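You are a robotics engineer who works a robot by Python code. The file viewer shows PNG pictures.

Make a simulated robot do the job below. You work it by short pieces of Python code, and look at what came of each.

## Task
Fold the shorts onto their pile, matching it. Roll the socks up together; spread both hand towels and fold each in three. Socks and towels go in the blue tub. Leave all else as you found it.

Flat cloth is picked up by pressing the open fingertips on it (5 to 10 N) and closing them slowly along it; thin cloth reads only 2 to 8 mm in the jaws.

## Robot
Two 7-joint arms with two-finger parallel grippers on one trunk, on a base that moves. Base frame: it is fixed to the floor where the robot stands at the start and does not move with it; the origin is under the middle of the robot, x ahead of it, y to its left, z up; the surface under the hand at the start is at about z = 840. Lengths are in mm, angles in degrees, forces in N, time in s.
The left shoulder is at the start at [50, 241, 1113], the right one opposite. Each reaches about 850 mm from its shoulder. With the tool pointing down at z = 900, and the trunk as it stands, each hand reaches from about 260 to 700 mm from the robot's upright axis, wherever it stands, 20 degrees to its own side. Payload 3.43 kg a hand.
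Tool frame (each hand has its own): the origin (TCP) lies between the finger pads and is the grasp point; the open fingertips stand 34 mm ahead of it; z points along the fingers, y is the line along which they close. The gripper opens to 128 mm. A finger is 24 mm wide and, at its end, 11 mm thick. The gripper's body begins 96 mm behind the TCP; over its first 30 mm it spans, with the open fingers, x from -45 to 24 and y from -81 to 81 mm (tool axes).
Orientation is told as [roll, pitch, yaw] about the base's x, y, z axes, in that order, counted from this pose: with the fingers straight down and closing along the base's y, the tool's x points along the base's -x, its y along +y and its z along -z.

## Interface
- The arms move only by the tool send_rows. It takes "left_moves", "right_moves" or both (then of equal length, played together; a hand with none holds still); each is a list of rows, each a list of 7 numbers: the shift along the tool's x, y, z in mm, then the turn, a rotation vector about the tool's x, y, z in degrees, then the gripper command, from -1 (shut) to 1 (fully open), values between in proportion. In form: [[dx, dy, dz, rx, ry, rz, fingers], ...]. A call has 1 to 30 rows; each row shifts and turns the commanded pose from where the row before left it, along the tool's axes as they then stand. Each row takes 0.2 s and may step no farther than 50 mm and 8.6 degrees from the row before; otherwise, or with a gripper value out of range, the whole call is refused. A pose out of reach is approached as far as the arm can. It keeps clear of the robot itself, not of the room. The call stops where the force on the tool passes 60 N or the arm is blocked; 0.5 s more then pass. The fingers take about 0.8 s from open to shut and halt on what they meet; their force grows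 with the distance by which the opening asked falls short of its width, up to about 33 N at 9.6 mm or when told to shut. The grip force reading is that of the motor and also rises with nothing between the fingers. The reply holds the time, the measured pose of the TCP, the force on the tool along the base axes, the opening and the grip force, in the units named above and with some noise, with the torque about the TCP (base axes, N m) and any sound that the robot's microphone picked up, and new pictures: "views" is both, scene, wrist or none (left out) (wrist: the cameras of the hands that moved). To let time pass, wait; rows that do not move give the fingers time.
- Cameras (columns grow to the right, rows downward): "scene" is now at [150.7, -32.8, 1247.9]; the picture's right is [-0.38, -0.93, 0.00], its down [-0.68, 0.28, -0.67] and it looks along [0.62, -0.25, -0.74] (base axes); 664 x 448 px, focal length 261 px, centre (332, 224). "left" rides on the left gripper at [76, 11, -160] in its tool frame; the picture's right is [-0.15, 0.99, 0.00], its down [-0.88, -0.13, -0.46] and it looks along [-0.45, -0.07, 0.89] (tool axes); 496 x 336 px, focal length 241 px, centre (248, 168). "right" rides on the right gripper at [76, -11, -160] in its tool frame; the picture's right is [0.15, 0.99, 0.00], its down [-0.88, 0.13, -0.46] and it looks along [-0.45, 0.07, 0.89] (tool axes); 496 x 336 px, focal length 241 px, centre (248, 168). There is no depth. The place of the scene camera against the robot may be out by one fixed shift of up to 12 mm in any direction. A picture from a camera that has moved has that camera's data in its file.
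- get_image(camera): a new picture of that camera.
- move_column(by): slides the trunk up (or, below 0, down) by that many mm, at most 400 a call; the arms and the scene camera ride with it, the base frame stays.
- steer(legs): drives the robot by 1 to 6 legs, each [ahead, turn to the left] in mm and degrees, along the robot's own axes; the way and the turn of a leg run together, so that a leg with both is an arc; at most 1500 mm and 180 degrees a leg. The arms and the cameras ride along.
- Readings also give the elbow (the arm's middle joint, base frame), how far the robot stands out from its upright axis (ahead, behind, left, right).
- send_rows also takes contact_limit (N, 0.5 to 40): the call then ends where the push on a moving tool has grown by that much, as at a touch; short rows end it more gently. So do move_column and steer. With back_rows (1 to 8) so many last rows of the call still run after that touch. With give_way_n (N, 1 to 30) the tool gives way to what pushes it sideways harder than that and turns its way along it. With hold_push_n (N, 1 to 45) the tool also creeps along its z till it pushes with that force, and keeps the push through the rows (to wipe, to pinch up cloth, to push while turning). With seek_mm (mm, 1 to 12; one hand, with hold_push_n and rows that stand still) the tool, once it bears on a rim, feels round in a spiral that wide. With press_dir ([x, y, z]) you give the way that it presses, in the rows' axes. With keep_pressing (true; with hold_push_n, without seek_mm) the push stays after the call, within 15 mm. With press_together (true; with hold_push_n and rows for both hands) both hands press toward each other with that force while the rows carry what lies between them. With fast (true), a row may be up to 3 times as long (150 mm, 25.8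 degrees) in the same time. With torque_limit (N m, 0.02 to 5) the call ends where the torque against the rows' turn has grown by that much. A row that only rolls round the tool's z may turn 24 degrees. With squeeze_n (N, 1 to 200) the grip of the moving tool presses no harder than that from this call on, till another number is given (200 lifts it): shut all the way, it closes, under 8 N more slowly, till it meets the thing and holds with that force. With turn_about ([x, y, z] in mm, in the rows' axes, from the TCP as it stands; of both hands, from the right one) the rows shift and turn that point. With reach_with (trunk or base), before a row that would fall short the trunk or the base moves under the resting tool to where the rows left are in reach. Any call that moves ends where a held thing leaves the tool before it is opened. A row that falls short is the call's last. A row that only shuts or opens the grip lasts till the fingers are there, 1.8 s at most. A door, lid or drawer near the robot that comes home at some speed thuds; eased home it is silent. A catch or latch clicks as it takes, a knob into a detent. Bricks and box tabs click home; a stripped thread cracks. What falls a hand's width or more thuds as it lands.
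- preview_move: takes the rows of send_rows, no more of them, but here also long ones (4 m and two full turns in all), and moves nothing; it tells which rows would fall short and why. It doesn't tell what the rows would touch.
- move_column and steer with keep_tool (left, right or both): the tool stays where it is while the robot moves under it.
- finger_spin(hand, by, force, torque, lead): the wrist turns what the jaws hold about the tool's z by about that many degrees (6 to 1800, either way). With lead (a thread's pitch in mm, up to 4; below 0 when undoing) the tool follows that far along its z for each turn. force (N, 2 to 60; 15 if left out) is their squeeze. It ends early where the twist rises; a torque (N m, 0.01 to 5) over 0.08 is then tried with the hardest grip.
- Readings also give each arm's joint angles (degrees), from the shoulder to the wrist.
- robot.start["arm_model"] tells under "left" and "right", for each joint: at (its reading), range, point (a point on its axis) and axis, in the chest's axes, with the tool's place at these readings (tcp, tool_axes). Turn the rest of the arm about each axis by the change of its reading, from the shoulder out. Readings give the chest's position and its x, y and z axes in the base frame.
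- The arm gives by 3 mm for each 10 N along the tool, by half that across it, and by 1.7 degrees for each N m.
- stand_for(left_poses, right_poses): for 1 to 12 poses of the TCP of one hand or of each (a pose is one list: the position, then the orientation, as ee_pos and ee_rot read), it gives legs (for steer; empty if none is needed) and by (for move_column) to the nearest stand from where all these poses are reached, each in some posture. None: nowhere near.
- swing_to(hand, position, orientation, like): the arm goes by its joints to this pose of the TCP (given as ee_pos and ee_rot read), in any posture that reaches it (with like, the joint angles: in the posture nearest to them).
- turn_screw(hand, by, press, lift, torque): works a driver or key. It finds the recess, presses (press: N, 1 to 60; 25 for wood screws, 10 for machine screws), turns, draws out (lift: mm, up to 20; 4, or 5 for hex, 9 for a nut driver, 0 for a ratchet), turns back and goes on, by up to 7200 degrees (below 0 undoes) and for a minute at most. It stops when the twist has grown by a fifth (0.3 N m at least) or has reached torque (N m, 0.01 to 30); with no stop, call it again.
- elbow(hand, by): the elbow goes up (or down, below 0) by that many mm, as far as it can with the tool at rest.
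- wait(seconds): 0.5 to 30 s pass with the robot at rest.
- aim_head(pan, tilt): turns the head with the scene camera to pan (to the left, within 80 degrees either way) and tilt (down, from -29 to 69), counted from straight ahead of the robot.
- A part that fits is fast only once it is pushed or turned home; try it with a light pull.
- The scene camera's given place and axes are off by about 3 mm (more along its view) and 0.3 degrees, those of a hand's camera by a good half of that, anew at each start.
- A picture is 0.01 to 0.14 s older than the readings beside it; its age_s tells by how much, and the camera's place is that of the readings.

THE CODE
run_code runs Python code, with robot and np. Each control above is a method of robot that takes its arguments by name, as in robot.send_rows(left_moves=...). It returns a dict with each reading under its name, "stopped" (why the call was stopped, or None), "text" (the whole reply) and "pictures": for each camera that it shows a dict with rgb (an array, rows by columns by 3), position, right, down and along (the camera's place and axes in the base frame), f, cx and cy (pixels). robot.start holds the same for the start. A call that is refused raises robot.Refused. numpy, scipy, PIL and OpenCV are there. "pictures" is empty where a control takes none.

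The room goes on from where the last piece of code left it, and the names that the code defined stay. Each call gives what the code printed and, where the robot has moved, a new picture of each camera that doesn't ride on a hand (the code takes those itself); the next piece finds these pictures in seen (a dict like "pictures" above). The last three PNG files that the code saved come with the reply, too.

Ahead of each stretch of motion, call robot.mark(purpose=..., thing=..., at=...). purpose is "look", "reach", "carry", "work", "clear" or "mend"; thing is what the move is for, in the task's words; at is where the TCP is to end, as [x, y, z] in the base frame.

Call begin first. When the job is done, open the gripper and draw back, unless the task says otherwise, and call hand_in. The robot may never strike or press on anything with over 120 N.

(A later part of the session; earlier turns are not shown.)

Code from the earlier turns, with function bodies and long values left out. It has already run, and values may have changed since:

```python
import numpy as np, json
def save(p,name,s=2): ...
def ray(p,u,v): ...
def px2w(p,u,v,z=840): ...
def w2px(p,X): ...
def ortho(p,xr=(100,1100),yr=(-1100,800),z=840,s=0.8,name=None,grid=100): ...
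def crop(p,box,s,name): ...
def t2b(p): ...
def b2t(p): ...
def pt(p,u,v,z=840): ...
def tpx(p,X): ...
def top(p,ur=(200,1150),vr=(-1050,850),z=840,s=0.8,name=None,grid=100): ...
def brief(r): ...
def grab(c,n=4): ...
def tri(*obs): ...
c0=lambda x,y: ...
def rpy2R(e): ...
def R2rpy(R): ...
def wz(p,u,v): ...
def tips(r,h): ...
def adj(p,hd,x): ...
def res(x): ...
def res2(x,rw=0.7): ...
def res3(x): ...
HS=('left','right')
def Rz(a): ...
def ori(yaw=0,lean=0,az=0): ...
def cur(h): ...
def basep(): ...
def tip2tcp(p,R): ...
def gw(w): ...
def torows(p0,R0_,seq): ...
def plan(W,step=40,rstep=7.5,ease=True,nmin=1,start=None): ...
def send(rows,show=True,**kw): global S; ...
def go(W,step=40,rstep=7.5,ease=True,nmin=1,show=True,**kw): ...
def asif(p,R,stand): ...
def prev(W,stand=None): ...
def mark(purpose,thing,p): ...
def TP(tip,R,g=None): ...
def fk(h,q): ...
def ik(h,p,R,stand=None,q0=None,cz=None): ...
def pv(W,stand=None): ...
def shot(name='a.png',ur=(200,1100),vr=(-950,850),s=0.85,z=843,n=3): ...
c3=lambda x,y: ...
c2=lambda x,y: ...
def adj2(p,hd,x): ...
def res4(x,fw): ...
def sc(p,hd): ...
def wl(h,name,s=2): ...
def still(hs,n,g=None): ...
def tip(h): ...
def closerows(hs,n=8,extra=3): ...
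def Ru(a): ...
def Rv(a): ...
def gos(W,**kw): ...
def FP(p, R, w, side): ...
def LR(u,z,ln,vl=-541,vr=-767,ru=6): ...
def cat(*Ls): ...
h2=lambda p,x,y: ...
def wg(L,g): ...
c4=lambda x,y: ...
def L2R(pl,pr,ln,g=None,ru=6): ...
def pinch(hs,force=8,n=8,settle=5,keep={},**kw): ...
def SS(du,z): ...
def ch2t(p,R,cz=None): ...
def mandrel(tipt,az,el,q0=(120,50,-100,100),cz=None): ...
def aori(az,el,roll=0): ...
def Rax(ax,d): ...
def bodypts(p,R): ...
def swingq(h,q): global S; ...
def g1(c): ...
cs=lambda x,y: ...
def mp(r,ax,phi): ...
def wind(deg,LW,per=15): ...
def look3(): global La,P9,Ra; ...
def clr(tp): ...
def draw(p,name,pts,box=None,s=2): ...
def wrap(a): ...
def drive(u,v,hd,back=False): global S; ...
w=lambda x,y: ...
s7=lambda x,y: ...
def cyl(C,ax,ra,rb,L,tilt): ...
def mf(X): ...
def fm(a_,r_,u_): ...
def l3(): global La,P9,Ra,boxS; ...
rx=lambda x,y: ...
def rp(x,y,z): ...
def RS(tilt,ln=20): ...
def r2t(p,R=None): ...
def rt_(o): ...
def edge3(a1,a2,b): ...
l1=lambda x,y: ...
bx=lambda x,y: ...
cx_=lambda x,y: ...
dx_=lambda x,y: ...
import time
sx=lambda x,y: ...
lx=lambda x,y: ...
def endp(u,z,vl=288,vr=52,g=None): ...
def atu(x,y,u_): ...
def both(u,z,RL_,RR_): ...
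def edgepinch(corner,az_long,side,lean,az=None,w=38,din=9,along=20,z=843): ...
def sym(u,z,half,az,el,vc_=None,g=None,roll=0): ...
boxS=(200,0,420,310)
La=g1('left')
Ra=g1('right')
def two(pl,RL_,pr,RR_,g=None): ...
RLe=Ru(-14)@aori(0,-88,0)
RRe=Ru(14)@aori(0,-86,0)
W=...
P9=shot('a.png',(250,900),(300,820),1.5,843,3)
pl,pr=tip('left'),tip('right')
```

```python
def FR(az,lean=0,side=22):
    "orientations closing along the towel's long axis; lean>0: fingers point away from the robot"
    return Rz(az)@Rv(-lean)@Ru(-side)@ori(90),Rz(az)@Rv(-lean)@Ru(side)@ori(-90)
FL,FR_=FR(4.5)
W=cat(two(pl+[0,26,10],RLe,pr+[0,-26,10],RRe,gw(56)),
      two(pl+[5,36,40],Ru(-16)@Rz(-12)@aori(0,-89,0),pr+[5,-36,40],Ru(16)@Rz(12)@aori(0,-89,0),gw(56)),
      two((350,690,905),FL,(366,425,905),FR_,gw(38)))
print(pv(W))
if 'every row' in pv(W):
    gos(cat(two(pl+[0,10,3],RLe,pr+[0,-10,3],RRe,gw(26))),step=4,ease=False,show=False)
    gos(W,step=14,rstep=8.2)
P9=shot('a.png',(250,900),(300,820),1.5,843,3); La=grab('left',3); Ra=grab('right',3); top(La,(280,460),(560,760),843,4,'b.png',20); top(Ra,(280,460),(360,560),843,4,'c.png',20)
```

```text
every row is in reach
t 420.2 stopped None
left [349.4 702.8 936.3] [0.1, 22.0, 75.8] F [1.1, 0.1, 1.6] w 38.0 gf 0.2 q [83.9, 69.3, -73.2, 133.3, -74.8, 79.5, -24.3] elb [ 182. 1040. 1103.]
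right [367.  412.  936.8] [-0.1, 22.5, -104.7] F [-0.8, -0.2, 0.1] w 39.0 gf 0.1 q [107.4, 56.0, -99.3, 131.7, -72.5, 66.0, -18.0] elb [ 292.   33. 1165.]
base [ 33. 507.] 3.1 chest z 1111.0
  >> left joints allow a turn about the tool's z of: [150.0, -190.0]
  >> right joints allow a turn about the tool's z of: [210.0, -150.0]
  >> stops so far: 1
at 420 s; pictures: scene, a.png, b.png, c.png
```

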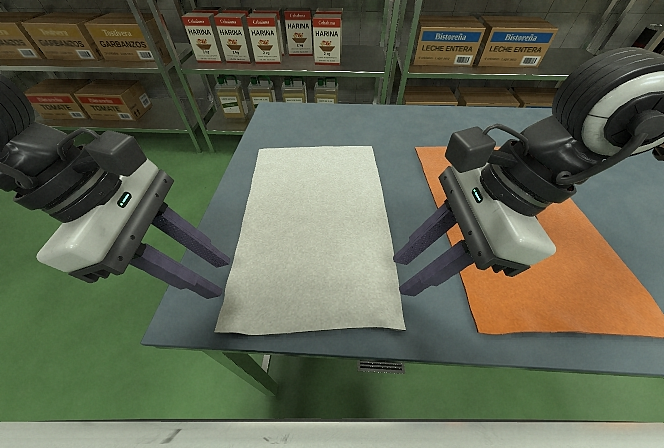

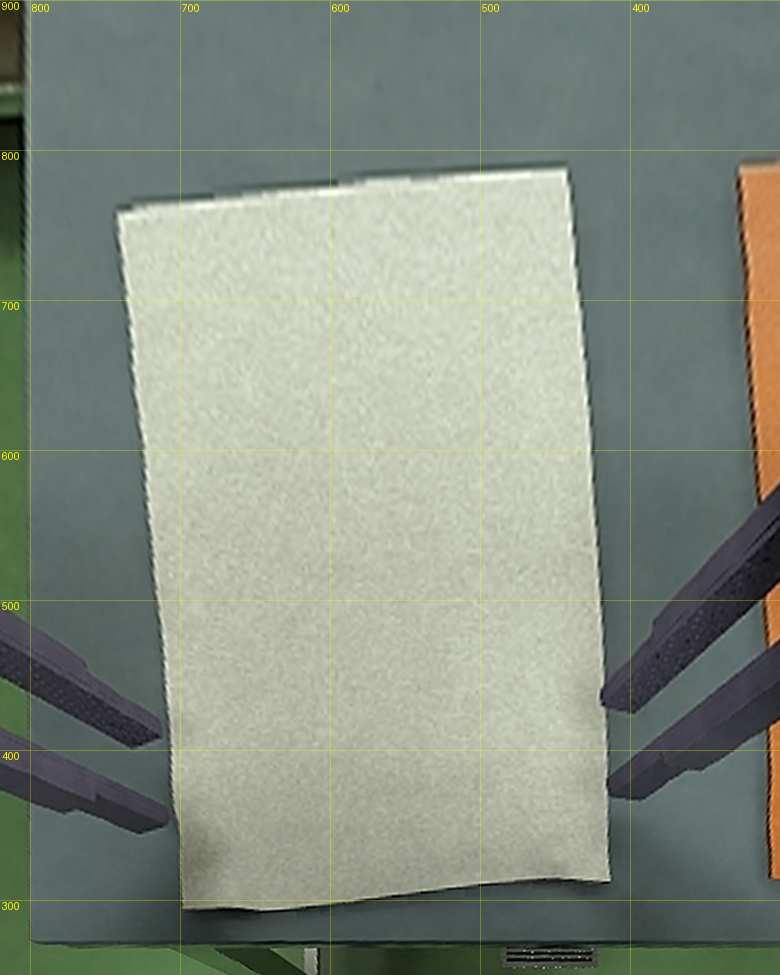

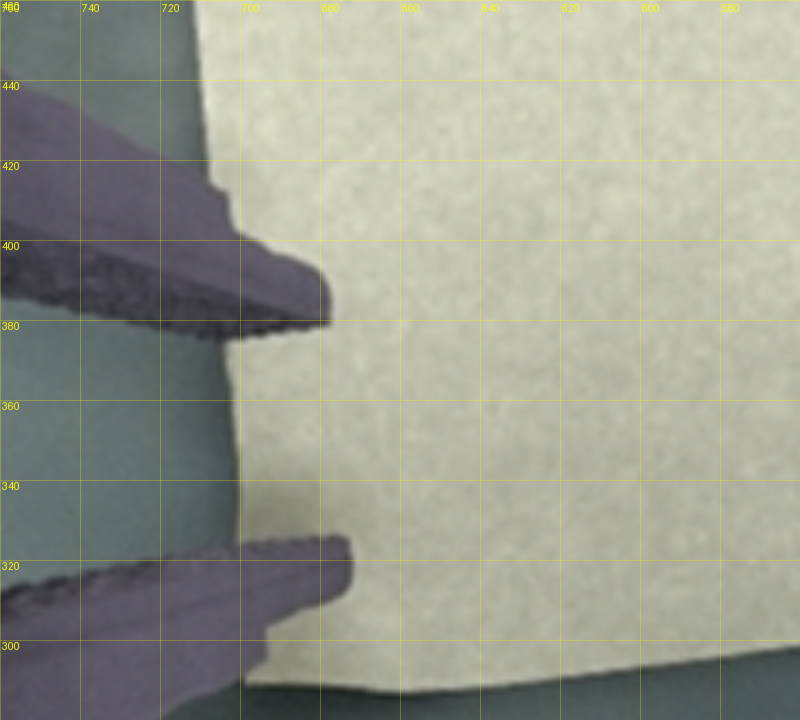

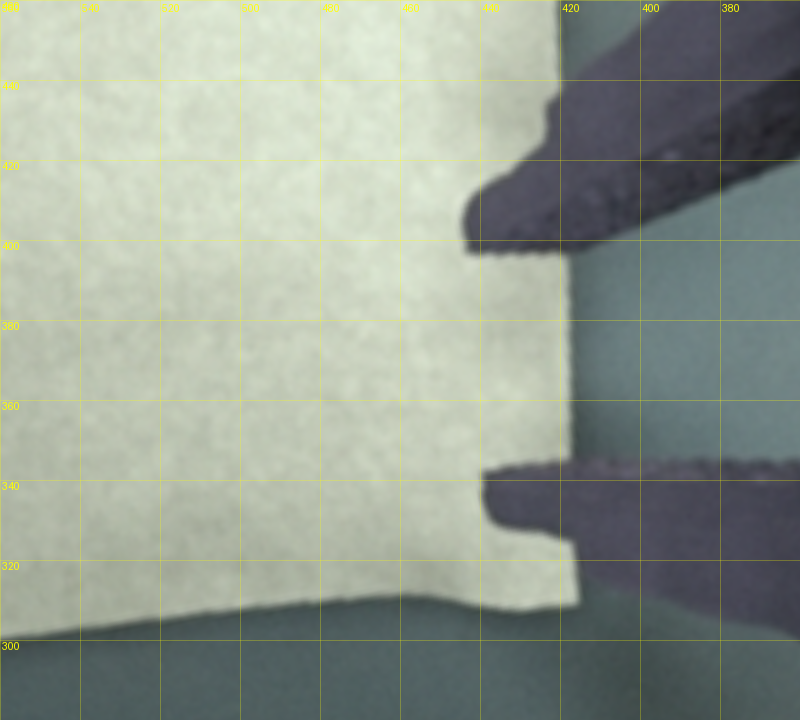

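```python
def tf(o,az):
    a_=np.array([np.cos(np.radians(az)),np.sin(np.radians(az)),0]); n_=np.array([-a_[1],a_[0],0]); o=np.array([o[0],o[1],0.])
    return lambda s,l,z: o+a_*s+n_*l+np.array([0,0,z])
FL,FR_=FR(4.5,-2,34)
cl=np.array([313,671,843.]); cr=np.array([336,448,843.])
pl=cl+FL[:,0]*11; pr=cr+FR_[:,0]*11; print(pl,pr)
WP=cat(two(pl+[6,8,22],FL,pr+[6,-8,22],FR_,gw(35)),two(pl+[0,0,4],FL,pr+[0,0,4],FR_,gw(35)))
T=tf((pl+pr)[:2]/2,4.5); hw=np.linalg.norm(pl-pr)/2; print(hw)
def FW(s,z,lean,side=30,g=None,dh=0,az=4.5):
    A_,B_=FR(az,lean,side); return two(T(s,hw+dh,z),A_,T(s,-hw-dh,z),B_,g)
WD=cat(FW(5,868,-5),FW(-62,900,-20))
WF=cat(FW(-20,935,-20),FW(50,935,-25),FW(110,900,-32),FW(145,865,-35))
print(pv({h:WP[h]+WD[h]+WF[h] for h in WP}))
for h in WP: print(ik(h,WP[h][-1][0],WP[h][-1][1]),ik(h,WD[h][-1][0],WD[h][-1][1]),ik(h,WF[h][-1][0],WF[h][-1][1]))
```

```text
[313.92951022 661.92554171 849.14737484] [335.49850838 457.10814409 849.14737484]
102.97498245821808
every row is in reach
(array([ 72.,  79., -80., 139., -78.,  59., -33.]), 0.0, array([127., 541., -21.])) (array([ 78.,  74., -75., 138., -60.,  75., -23.]), 0.0, array([154., 533., -16.])) (array([ 76.,  38., -75.,  70., -58., 100., -43.]), 0.0, array([299., 418., -59.]))
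(array([  96.,   60., -104.,  136.,  -82.,   49.,  -20.]), 0.0, array([ 221., -500.,   12.])) (array([100.,  57., -99., 135., -59.,  61., -16.]), 0.0, array([ 235., -489.,   31.])) (array([ 85.,  27., -92.,  66., -48.,  91., -45.]), 0.0, array([ 334., -366.,  -24.]))
at 420 s; pictures: scene
```

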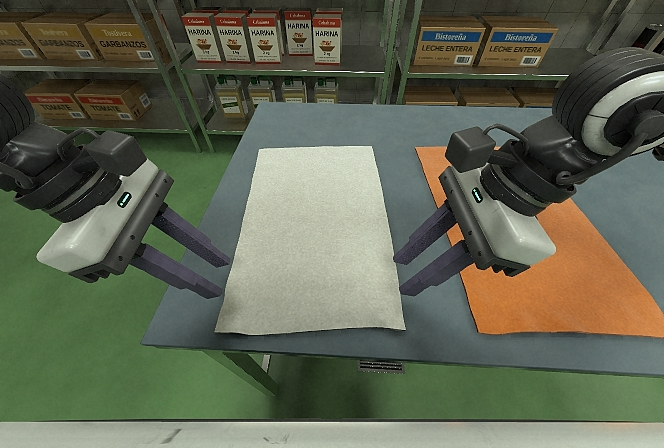

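```python
mark('reach','hand towels',WP['left'][-1][0])
gos(WP,step=20,show=False)
pinch(['left','right'],force=7,n=7,settle=4,keep={'left':-1,'right':1})
La=grab('left',2); Ra=grab('right',2); crop(La,(150,50,350,220),4,'a.png'); crop(Ra,(150,50,350,220),4,'b.png')
```

```text
pressed [('left', array([314.5, 658.6, 850.1]), [-0.5, 1.7, 4.8]), ('right', array([335.5, 459.4, 850.7]), [-0.4, -0.7, 6.3])]
t 425.8 stopped None
left [326.4 676.7 878.1] [2.1, 34.3, 76.8] F [-4.3, 1.6, 9.6] w 7.3 gf 3.9 q [70.4, 76.1, -77.7, 136.7, -78.4, 59.9, -33.4] elb [ 144. 1051. 1082.]
right [351.1 443.5 878.7] [-2.3, 33.9, -105.3] F [-4.9, 2.0, 9.4] w 8.1 gf 11.7 q [96.3, 57.7, -105.0, 133.2, -80.2, 49.1, -21.8] elb [ 292.   27. 1124.]
base [ 33. 507.] 3.1 chest z 1109.5
  >> left joints allow a turn about the tool's z of: [140.0, -200.0]
  >> right joints allow a turn about the tool's z of: [210.0, -150.0]
  >> stops so far: 1
[array([327.1, 657.5, 850. ]), array([348.6, 462.3, 850.5])]
at 426 s; pictures: scene, a.png, b.png
```

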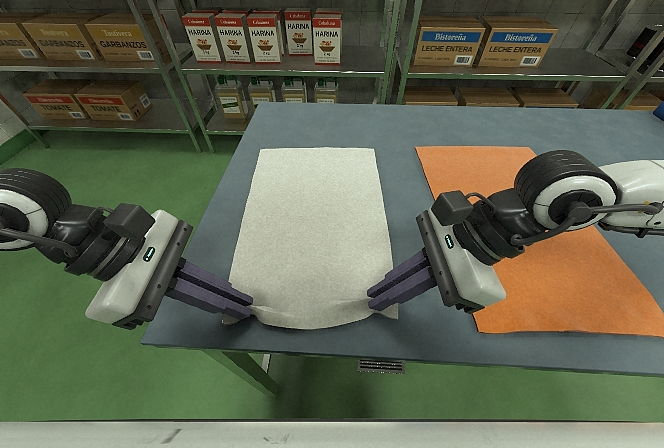

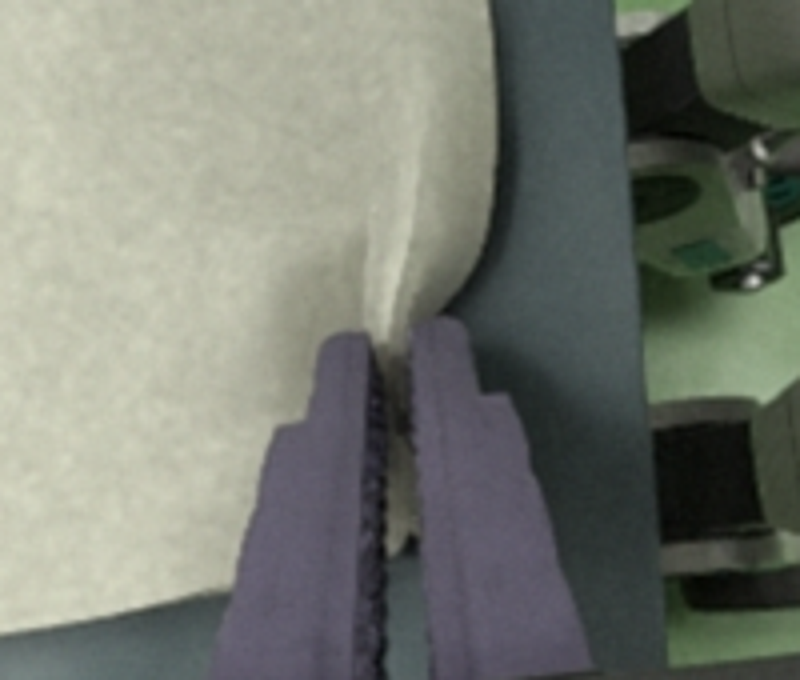

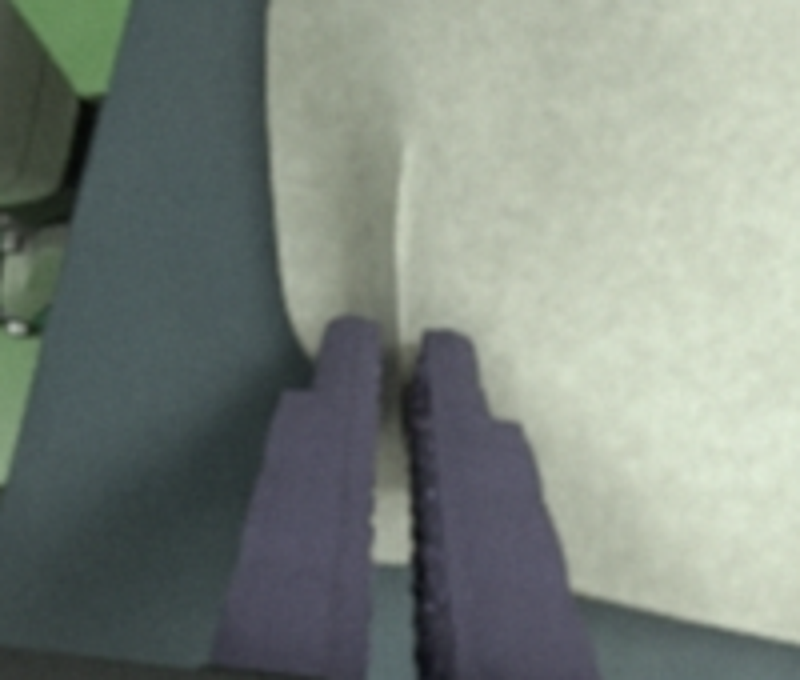

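```python
hw=101
WD=cat(FW(12,866,-5,33,-1),FW(-62,902,-20))
mark('work','hand towels',WD['left'][-1][0])
gos(WD,step=16)
P9=shot('a.png',(200,850),(300,820),1.5,843,3); crop(P9,(200,130,450,400),4,'b.png')
```

```text
t 427.7 stopped None
left [265.3 672.8 926.4] [22.8, 27.6, 87.0] F [-1.0, 0.6, -0.6] w 4.2 gf 32.7 q [76.1, 72.7, -73.2, 137.3, -60.8, 75.7, -21.4] elb [ 163. 1047. 1091.]
right [283.3 437.5 926.5] [-22.8, 27.9, -115.4] F [1.7, 0.1, 0.7] w 7.8 gf 10.9 q [100.8, 55.8, -100.2, 134.6, -58.9, 60.9, -16.4] elb [ 297.   34. 1144.]
base [ 33. 507.] 3.1 chest z 1111.9
  >> left joints allow a turn about the tool's z of: [150.0, -190.0]
  >> right joints allow a turn about the tool's z of: [220.0, -160.0]
  >> stops so far: 1
at 428 s; pictures: scene, a.png, b.png
```

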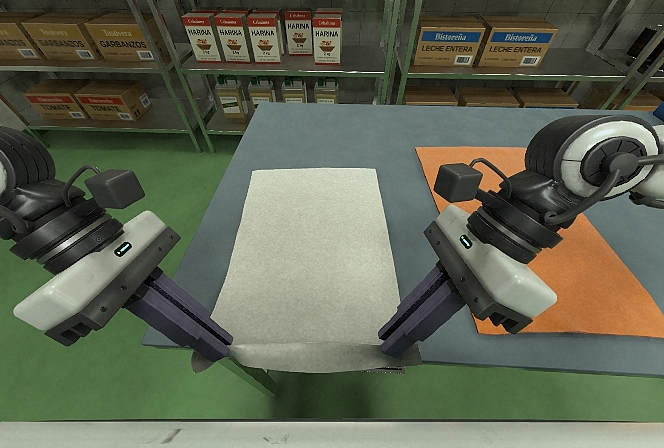

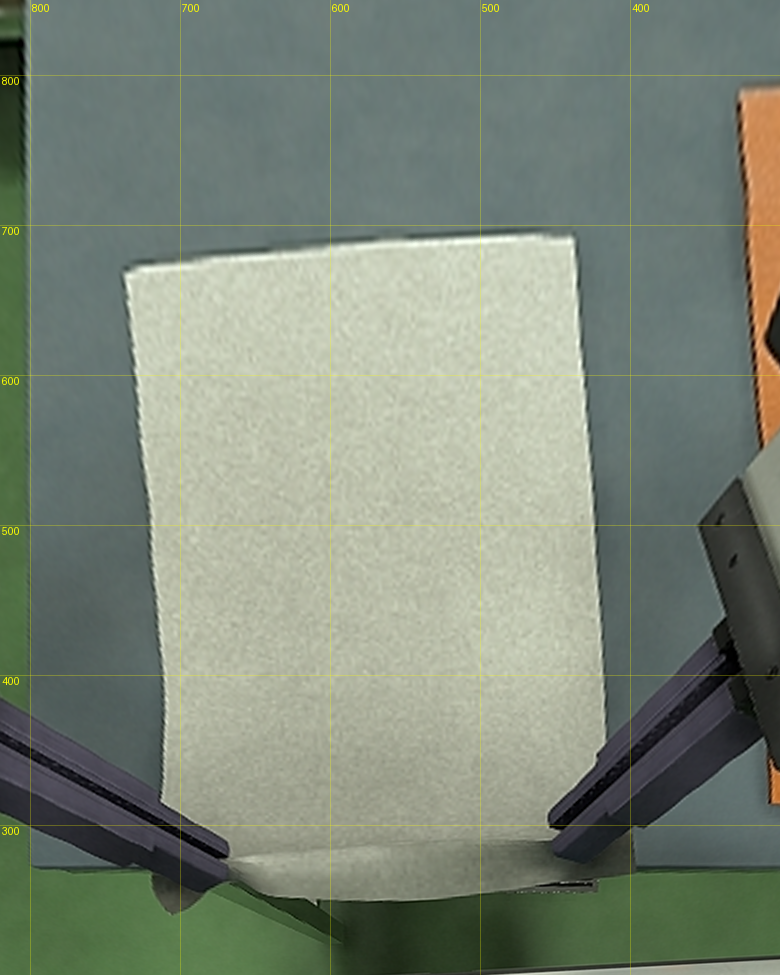

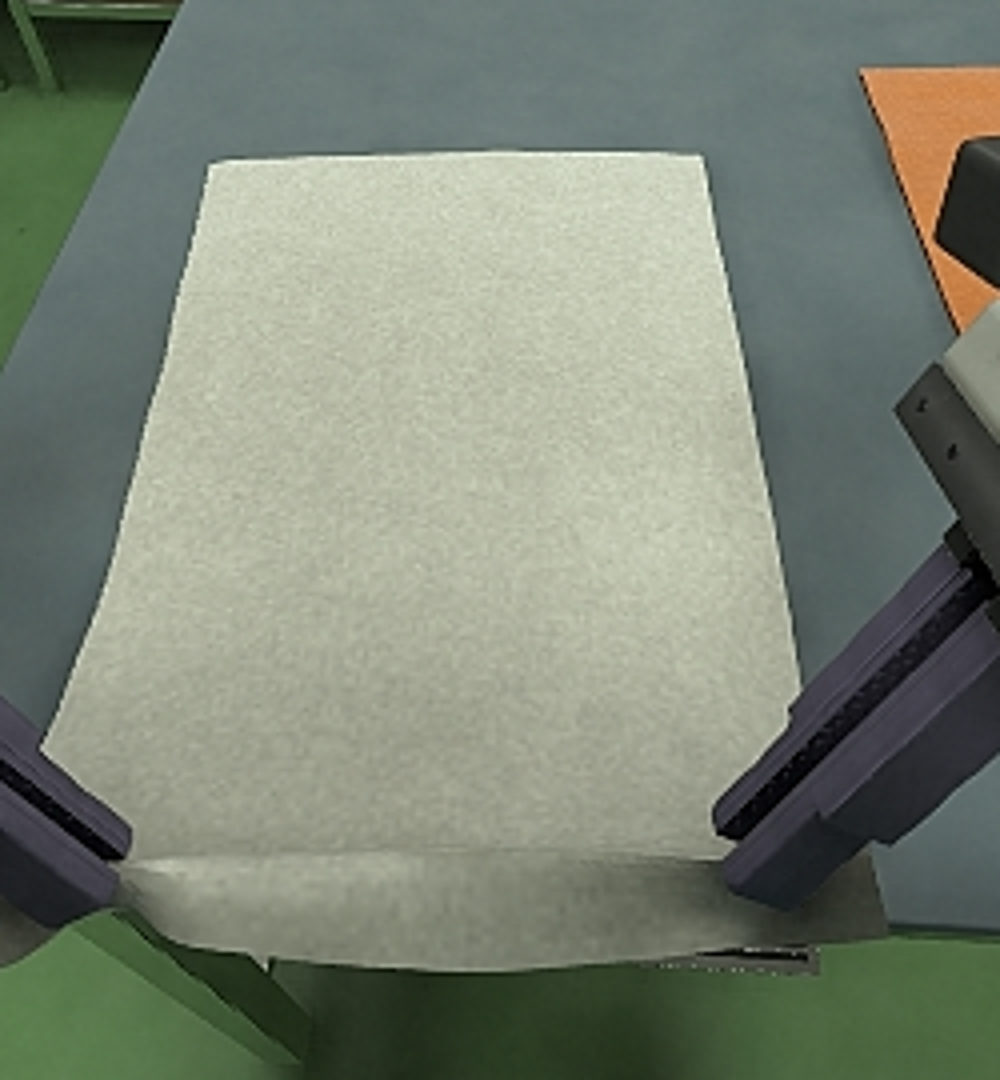

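```python
WF=cat(FW(-25,935,-20),FW(45,938,-25),FW(108,902,-32),FW(145,866,-35))
WR=cat(FW(168,873,-26,28,gw(44)),FW(205,864,-10,25,gw(40),2),FW(250,864,-2,23,gw(36),6),FW(325,890,0,22,gw(35),12))
print(pv({h:WF[h]+WR[h] for h in WF}))
mark('work','hand towels',WF['left'][-1][0])
gos(WF,step=24,show=False)
P8=g1('scene'); crop(P8,(200,130,450,400),4,'c.png')
send({h:[[0,0,0,0,0,0,gw(20)]] for h in HS},show=False)
gos(WR,step=18)
P9=shot('a.png',(250,750),(380,780),2,846,3); crop(P9,(200,130,450,400),4,'b.png')
```

```text
every row is in reach
t 434.5 stopped None
left [639.2 710.6 922.2] [0.0, 22.0, 76.0] F [-1.0, 0.5, -2.0] w 36.1 gf 0.0 q [88.5, 27.4, -79.0, 52.8, -77.7, 87.3, -62.7] elb [ 348.  891. 1105.]
right [659.3 459.8 922.3] [-0.2, 22.3, -104.2] F [-0.4, 0.4, 0.0] w 36.9 gf 0.1 q [96.2, 14.4, -98.3, 44.0, -60.8, 79.7, -64.3] elb [ 403.  227. 1139.]
base [ 33. 507.] 3.1 chest z 1109.2
  >> left joints allow a turn about the tool's z of: [110.0, -240.0]
  >> right joints allow a turn about the tool's z of: [250.0, -110.0]
  >> stops so far: 1
at 435 s; pictures: scene, c.png, a.png, b.png
```

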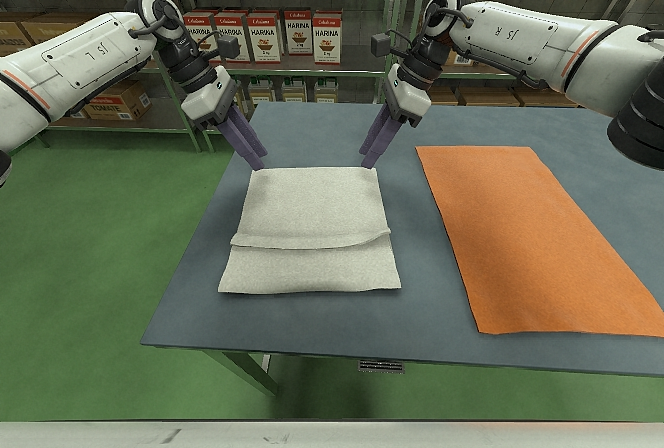

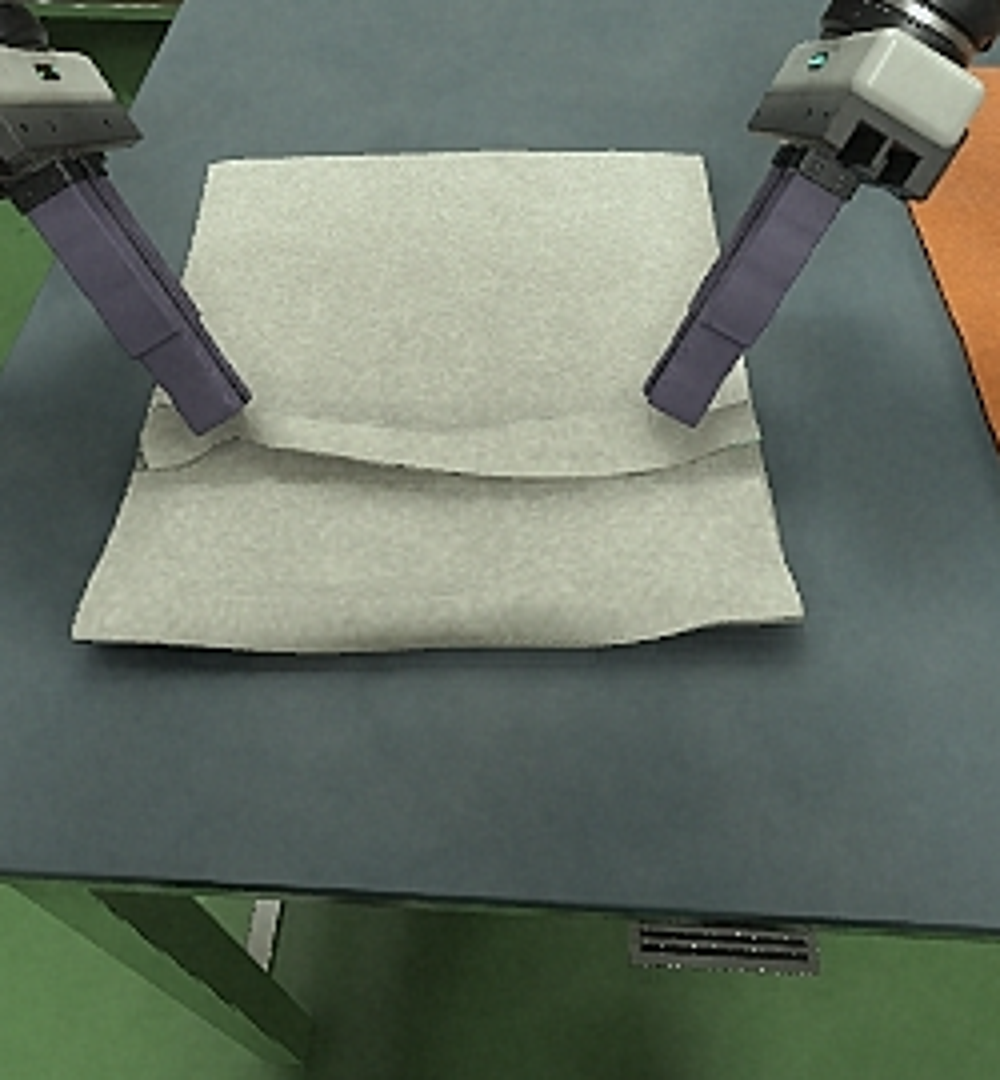

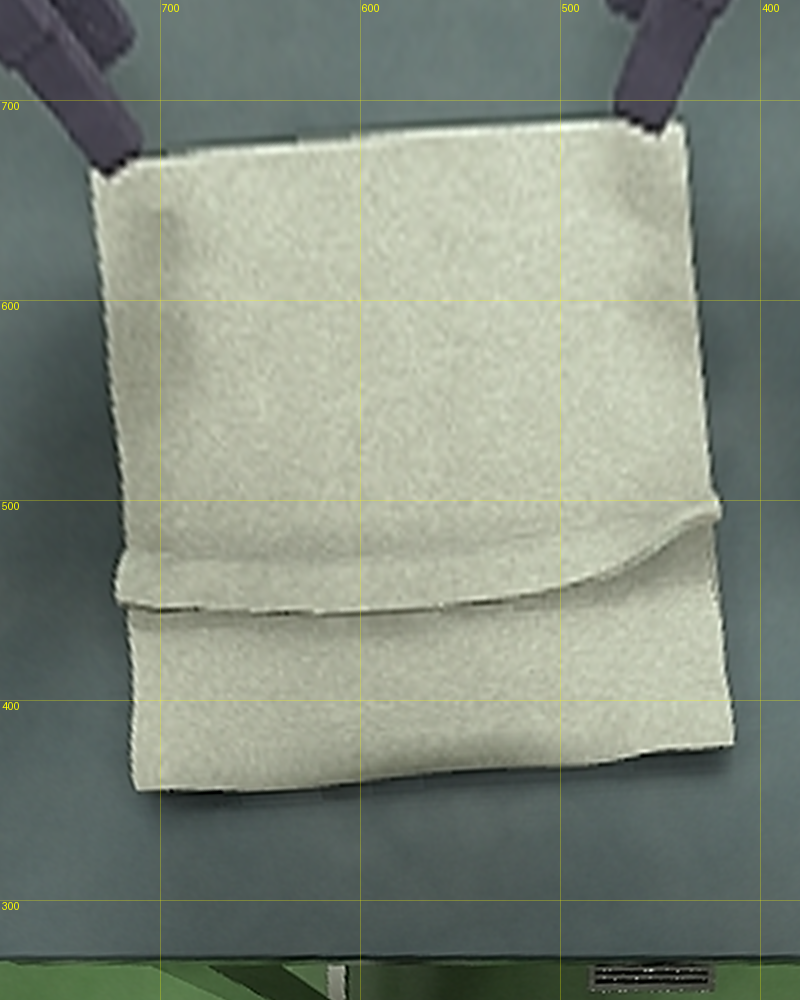

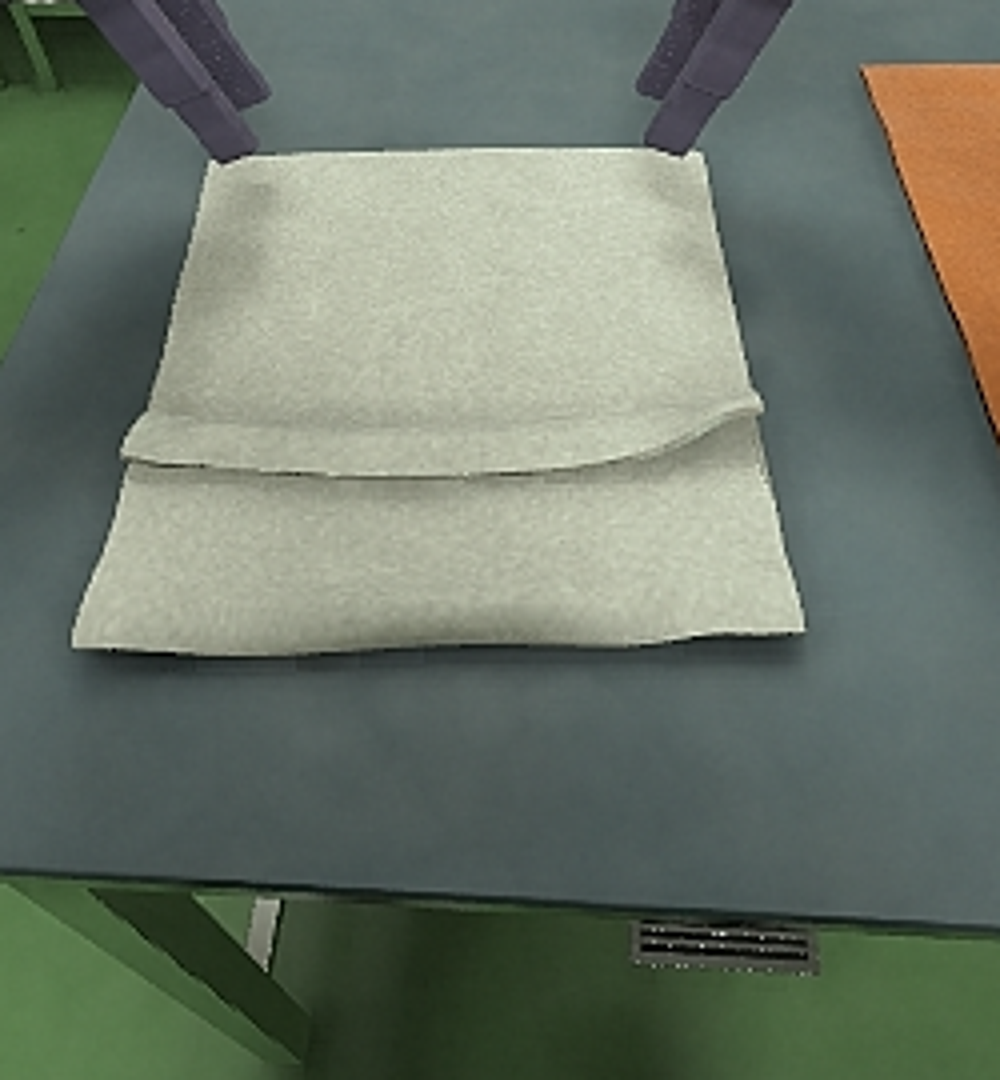

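```python
def FPW(s,z,lat,lean=12,side=24,w=70,az=4.5,which=-1):
    "which=-1: near finger's inner edge is placed, +1: far finger's"
    A_,B_=FR(az,lean,side); return {'left':FP(T(s,lat,z),A_,w,-which),'right':FP(T(s,-lat,z),B_,w,which)}
WS0=cat(FPW(170,895,92,6),FPW(98,878,84),FPW(90,860,82))
WS1=cat(FPW(108,854.5,82),FPW(150,853.5,82),FPW(195,853.5,82),FPW(225,866,90,8))
print(pv({h:WS0[h]+WS1[h] for h in WS0}))
mark('mend','hand towels',WS1['left'][-2][0])
gos(WS0,step=32,show=False)
La=grab('left',3); Ra=grab('right',3); crop(La,(120,0,380,220),4,'a.png'); crop(Ra,(120,0,380,220),4,'b.png'); P9=g1('scene'); crop(P9,(200,150,450,330),4,'c.png')
```

```text
every row is in reach
at 437 s; pictures: scene, a.png, b.png, c.png
```

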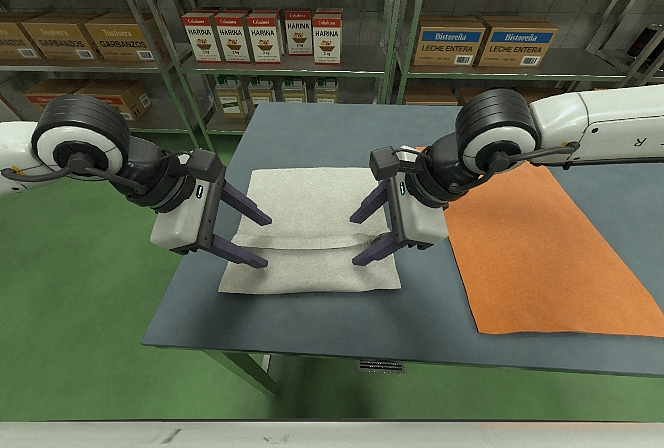

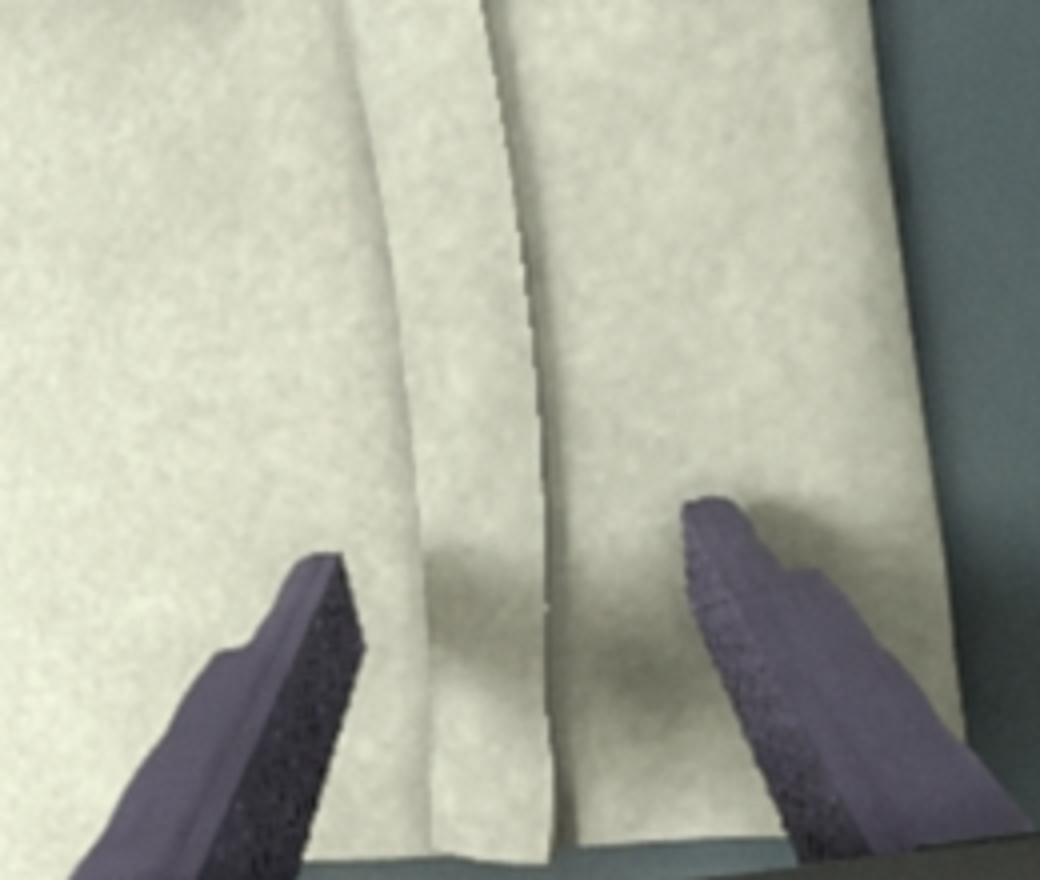

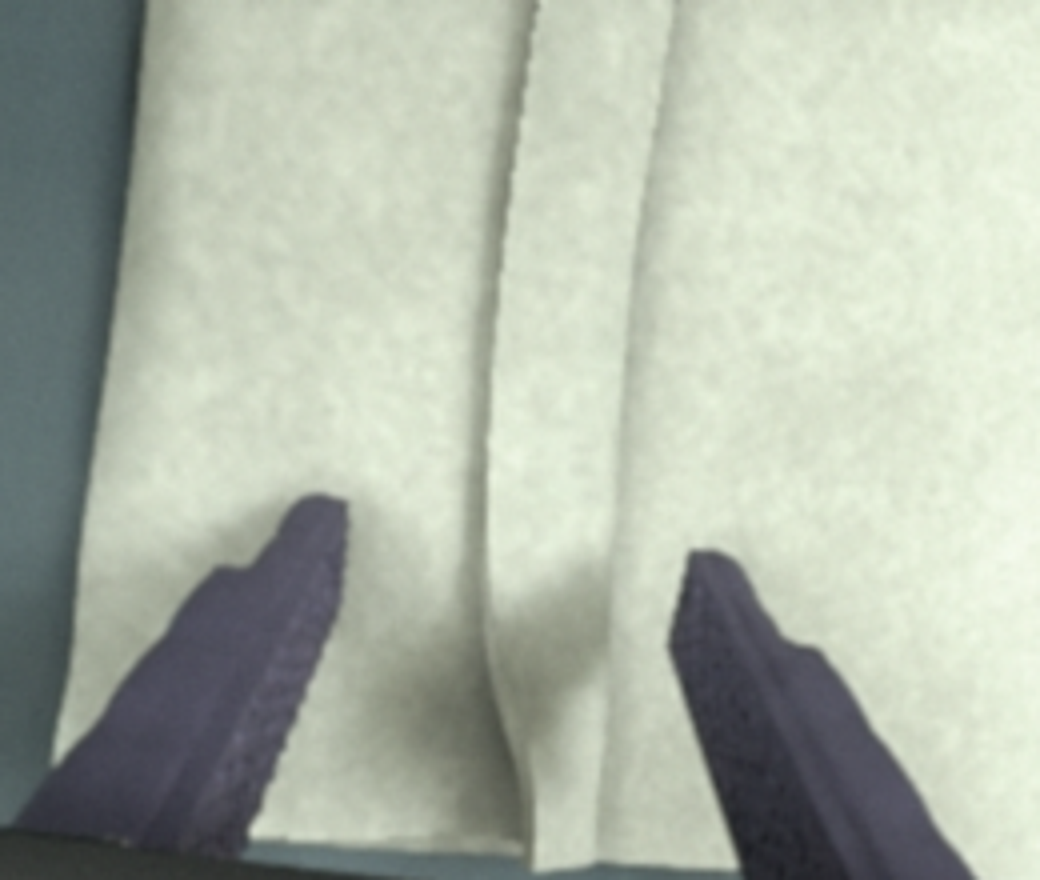

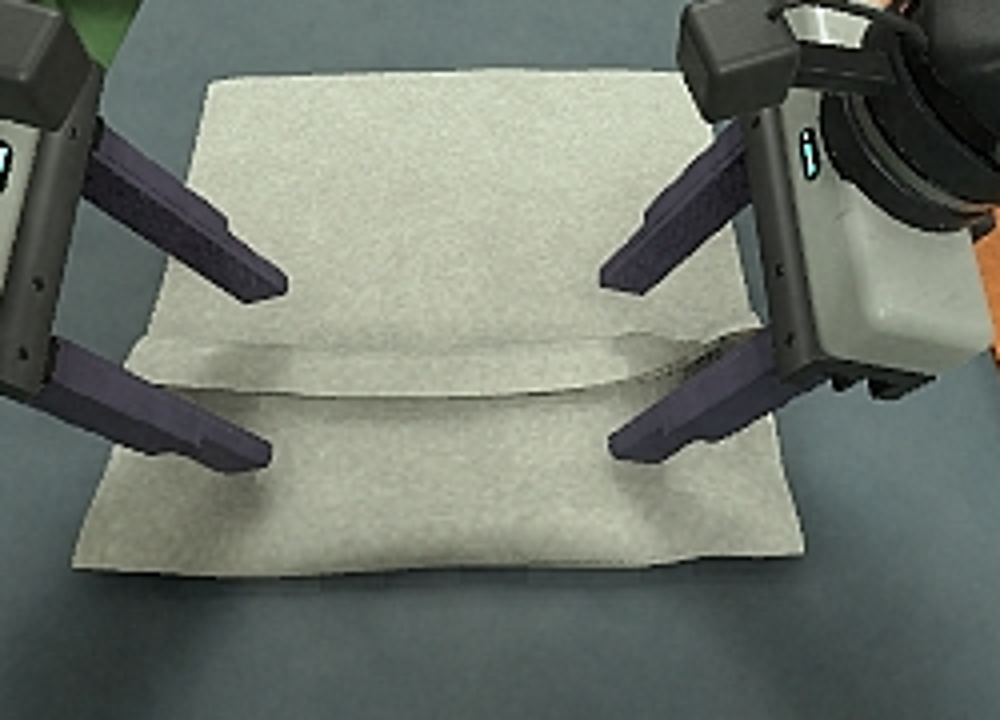

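```python
sx=lambda x,y:(P9,200+x/4,150+y/4); lx=lambda x,y:(La,120+x/4,y/4); rx=lambda x,y:(Ra,120+x/4,y/4)
print(edge3(sx(200,388),sx(330,397),lx(547,600)),edge3(sx(200,388),sx(330,397),lx(540,420)),edge3(sx(540,392),sx(640,378),rx(487,560)))
print(tri(sx(127,370),lx(549,862)),tri(sx(75,568),lx(972,815)) )
for h in HS:
    p_,R_=cur(h); sd=1 if h=='left' else -1
    print(h,[(p_+R_@np.array([x_,sd*y_,34])).round(1) for x_ in (-12,12) for y_ in (35,46)])
```

```text
[434.19047139 656.59319753 862.05100508] [433.84240026 617.43521619 860.84684543] [450.1498418  492.23891586 858.84359754]
(array([436.5, 710.6, 869.4]), [2.9, 2.9]) (array([349.2, 704.5, 859.9]), [0.2, 0.2])
left [array([407.5, 660.3, 855.5]), array([396.7, 659.4, 853.2]), array([407.1, 638.2, 864.9]), array([396.4, 637.4, 862.7])]
right [array([421.9, 475.3, 854. ]), array([411.2, 474.5, 851.6]), array([418.2, 497. , 863.5]), array([407.5, 496.2, 861.1])]
at 437 s; pictures: none, as the robot has not moved
```

```python
gos(WS1,step=14)
P9=shot('a.png',(250,750),(380,780),2,846,3); crop(P9,(200,130,450,330),4,'b.png'); La=grab('left',3); save(La,'c.png')
```

```text
t 439.4 stopped None
left [571.4 682.7 901.5] [-9.0, 24.1, 71.8] F [-0.5, -0.1, -0.2] w 69.9 gf 0.1 q [82.4, 43.2, -78.4, 88.8, -84.0, 73.4, -46.9] elb [ 297.  961. 1084.]
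right [587.9 475.3 901.3] [8.8, 23.7, -100.5] F [-0.1, 1.4, 0.4] w 70.2 gf 0.1 q [98.2, 30.3, -101.7, 83.6, -71.5, 60.2, -44.7] elb [ 379.  144. 1147.]
base [ 33. 507.] 3.1 chest z 1111.1
  >> left joints allow a turn about the tool's z of: [120.0, -220.0]
  >> right joints allow a turn about the tool's z of: [240.0, -130.0]
  >> stops so far: 1
at 439 s; pictures: scene, a.png, b.png, c.png
```

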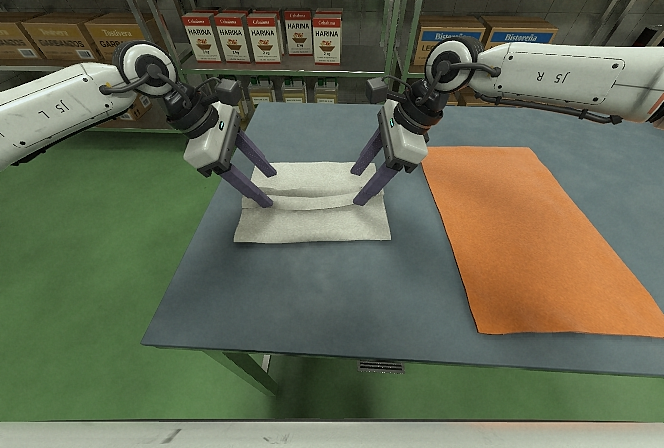

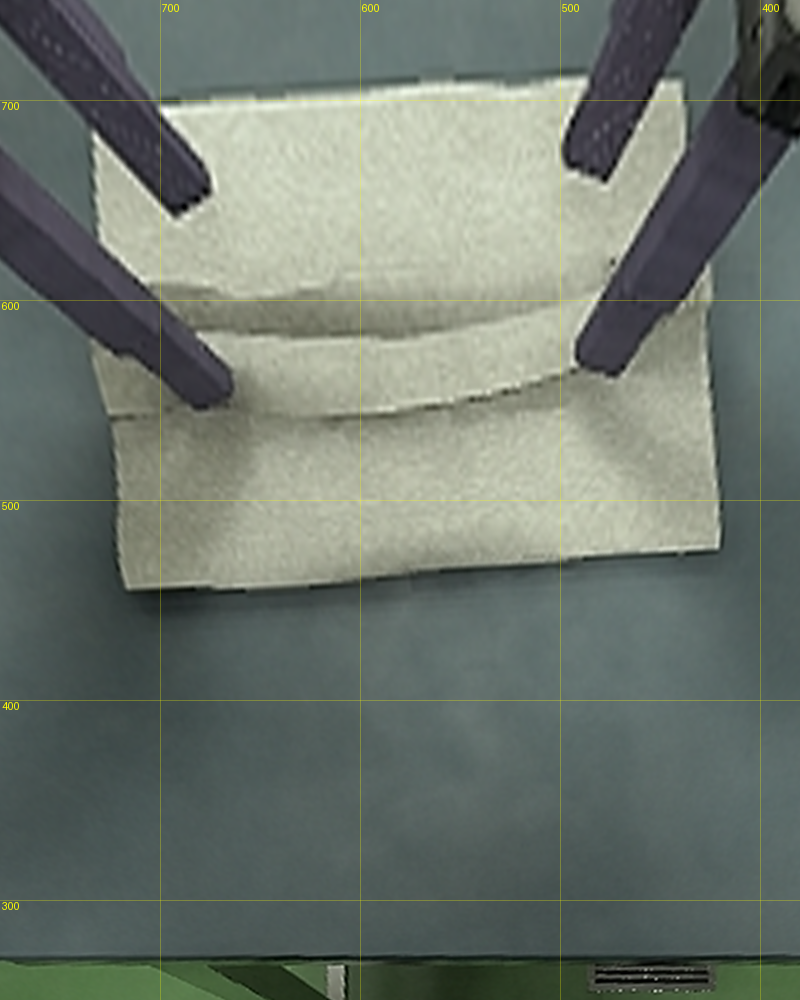

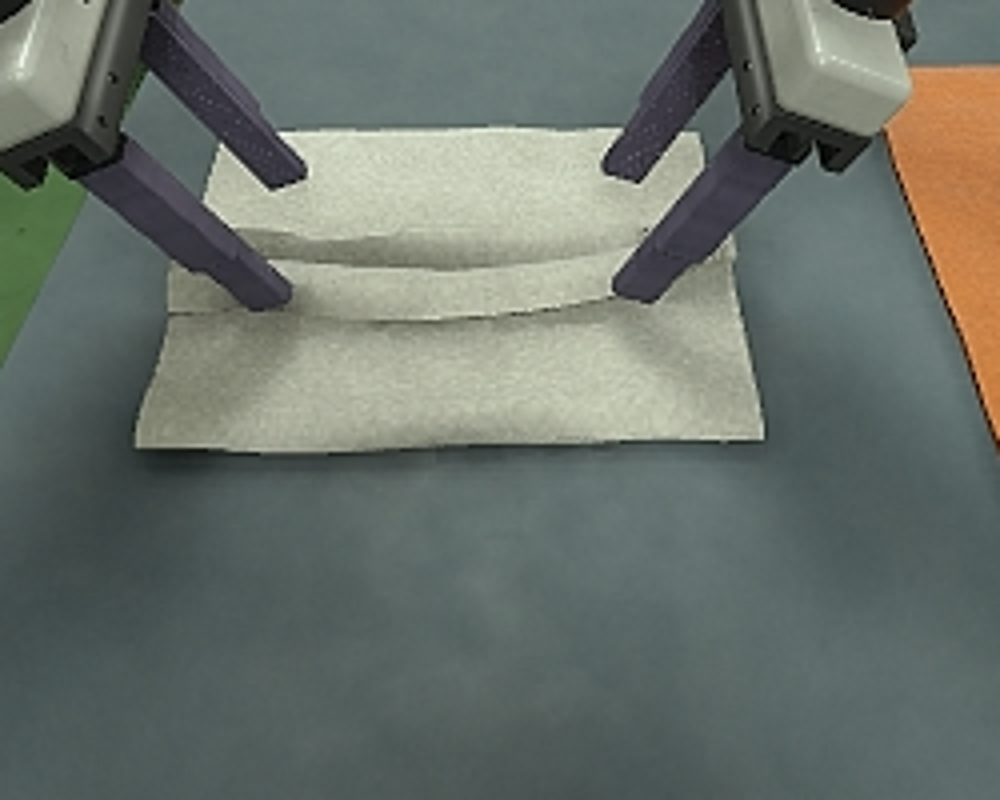

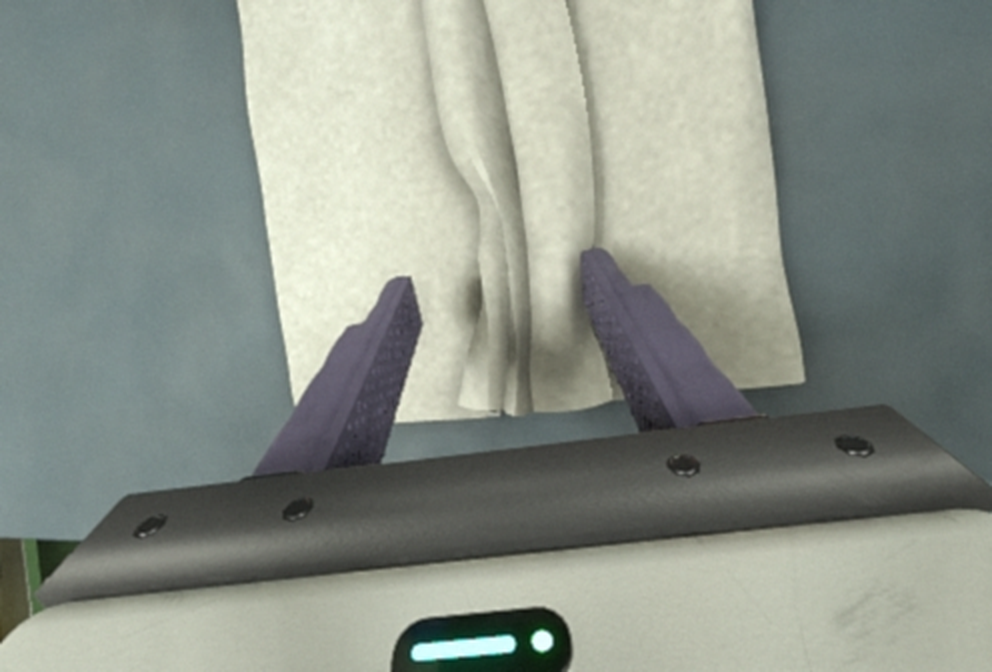

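```python
Ra=grab('right',3); save(Ra,'a.png')
top(La,(420,730),(560,760),853,3,'b.png',20); top(Ra,(420,730),(390,590),853,3,'c.png',20)
```

```text
at 439 s; pictures: a.png, b.png, c.png
```

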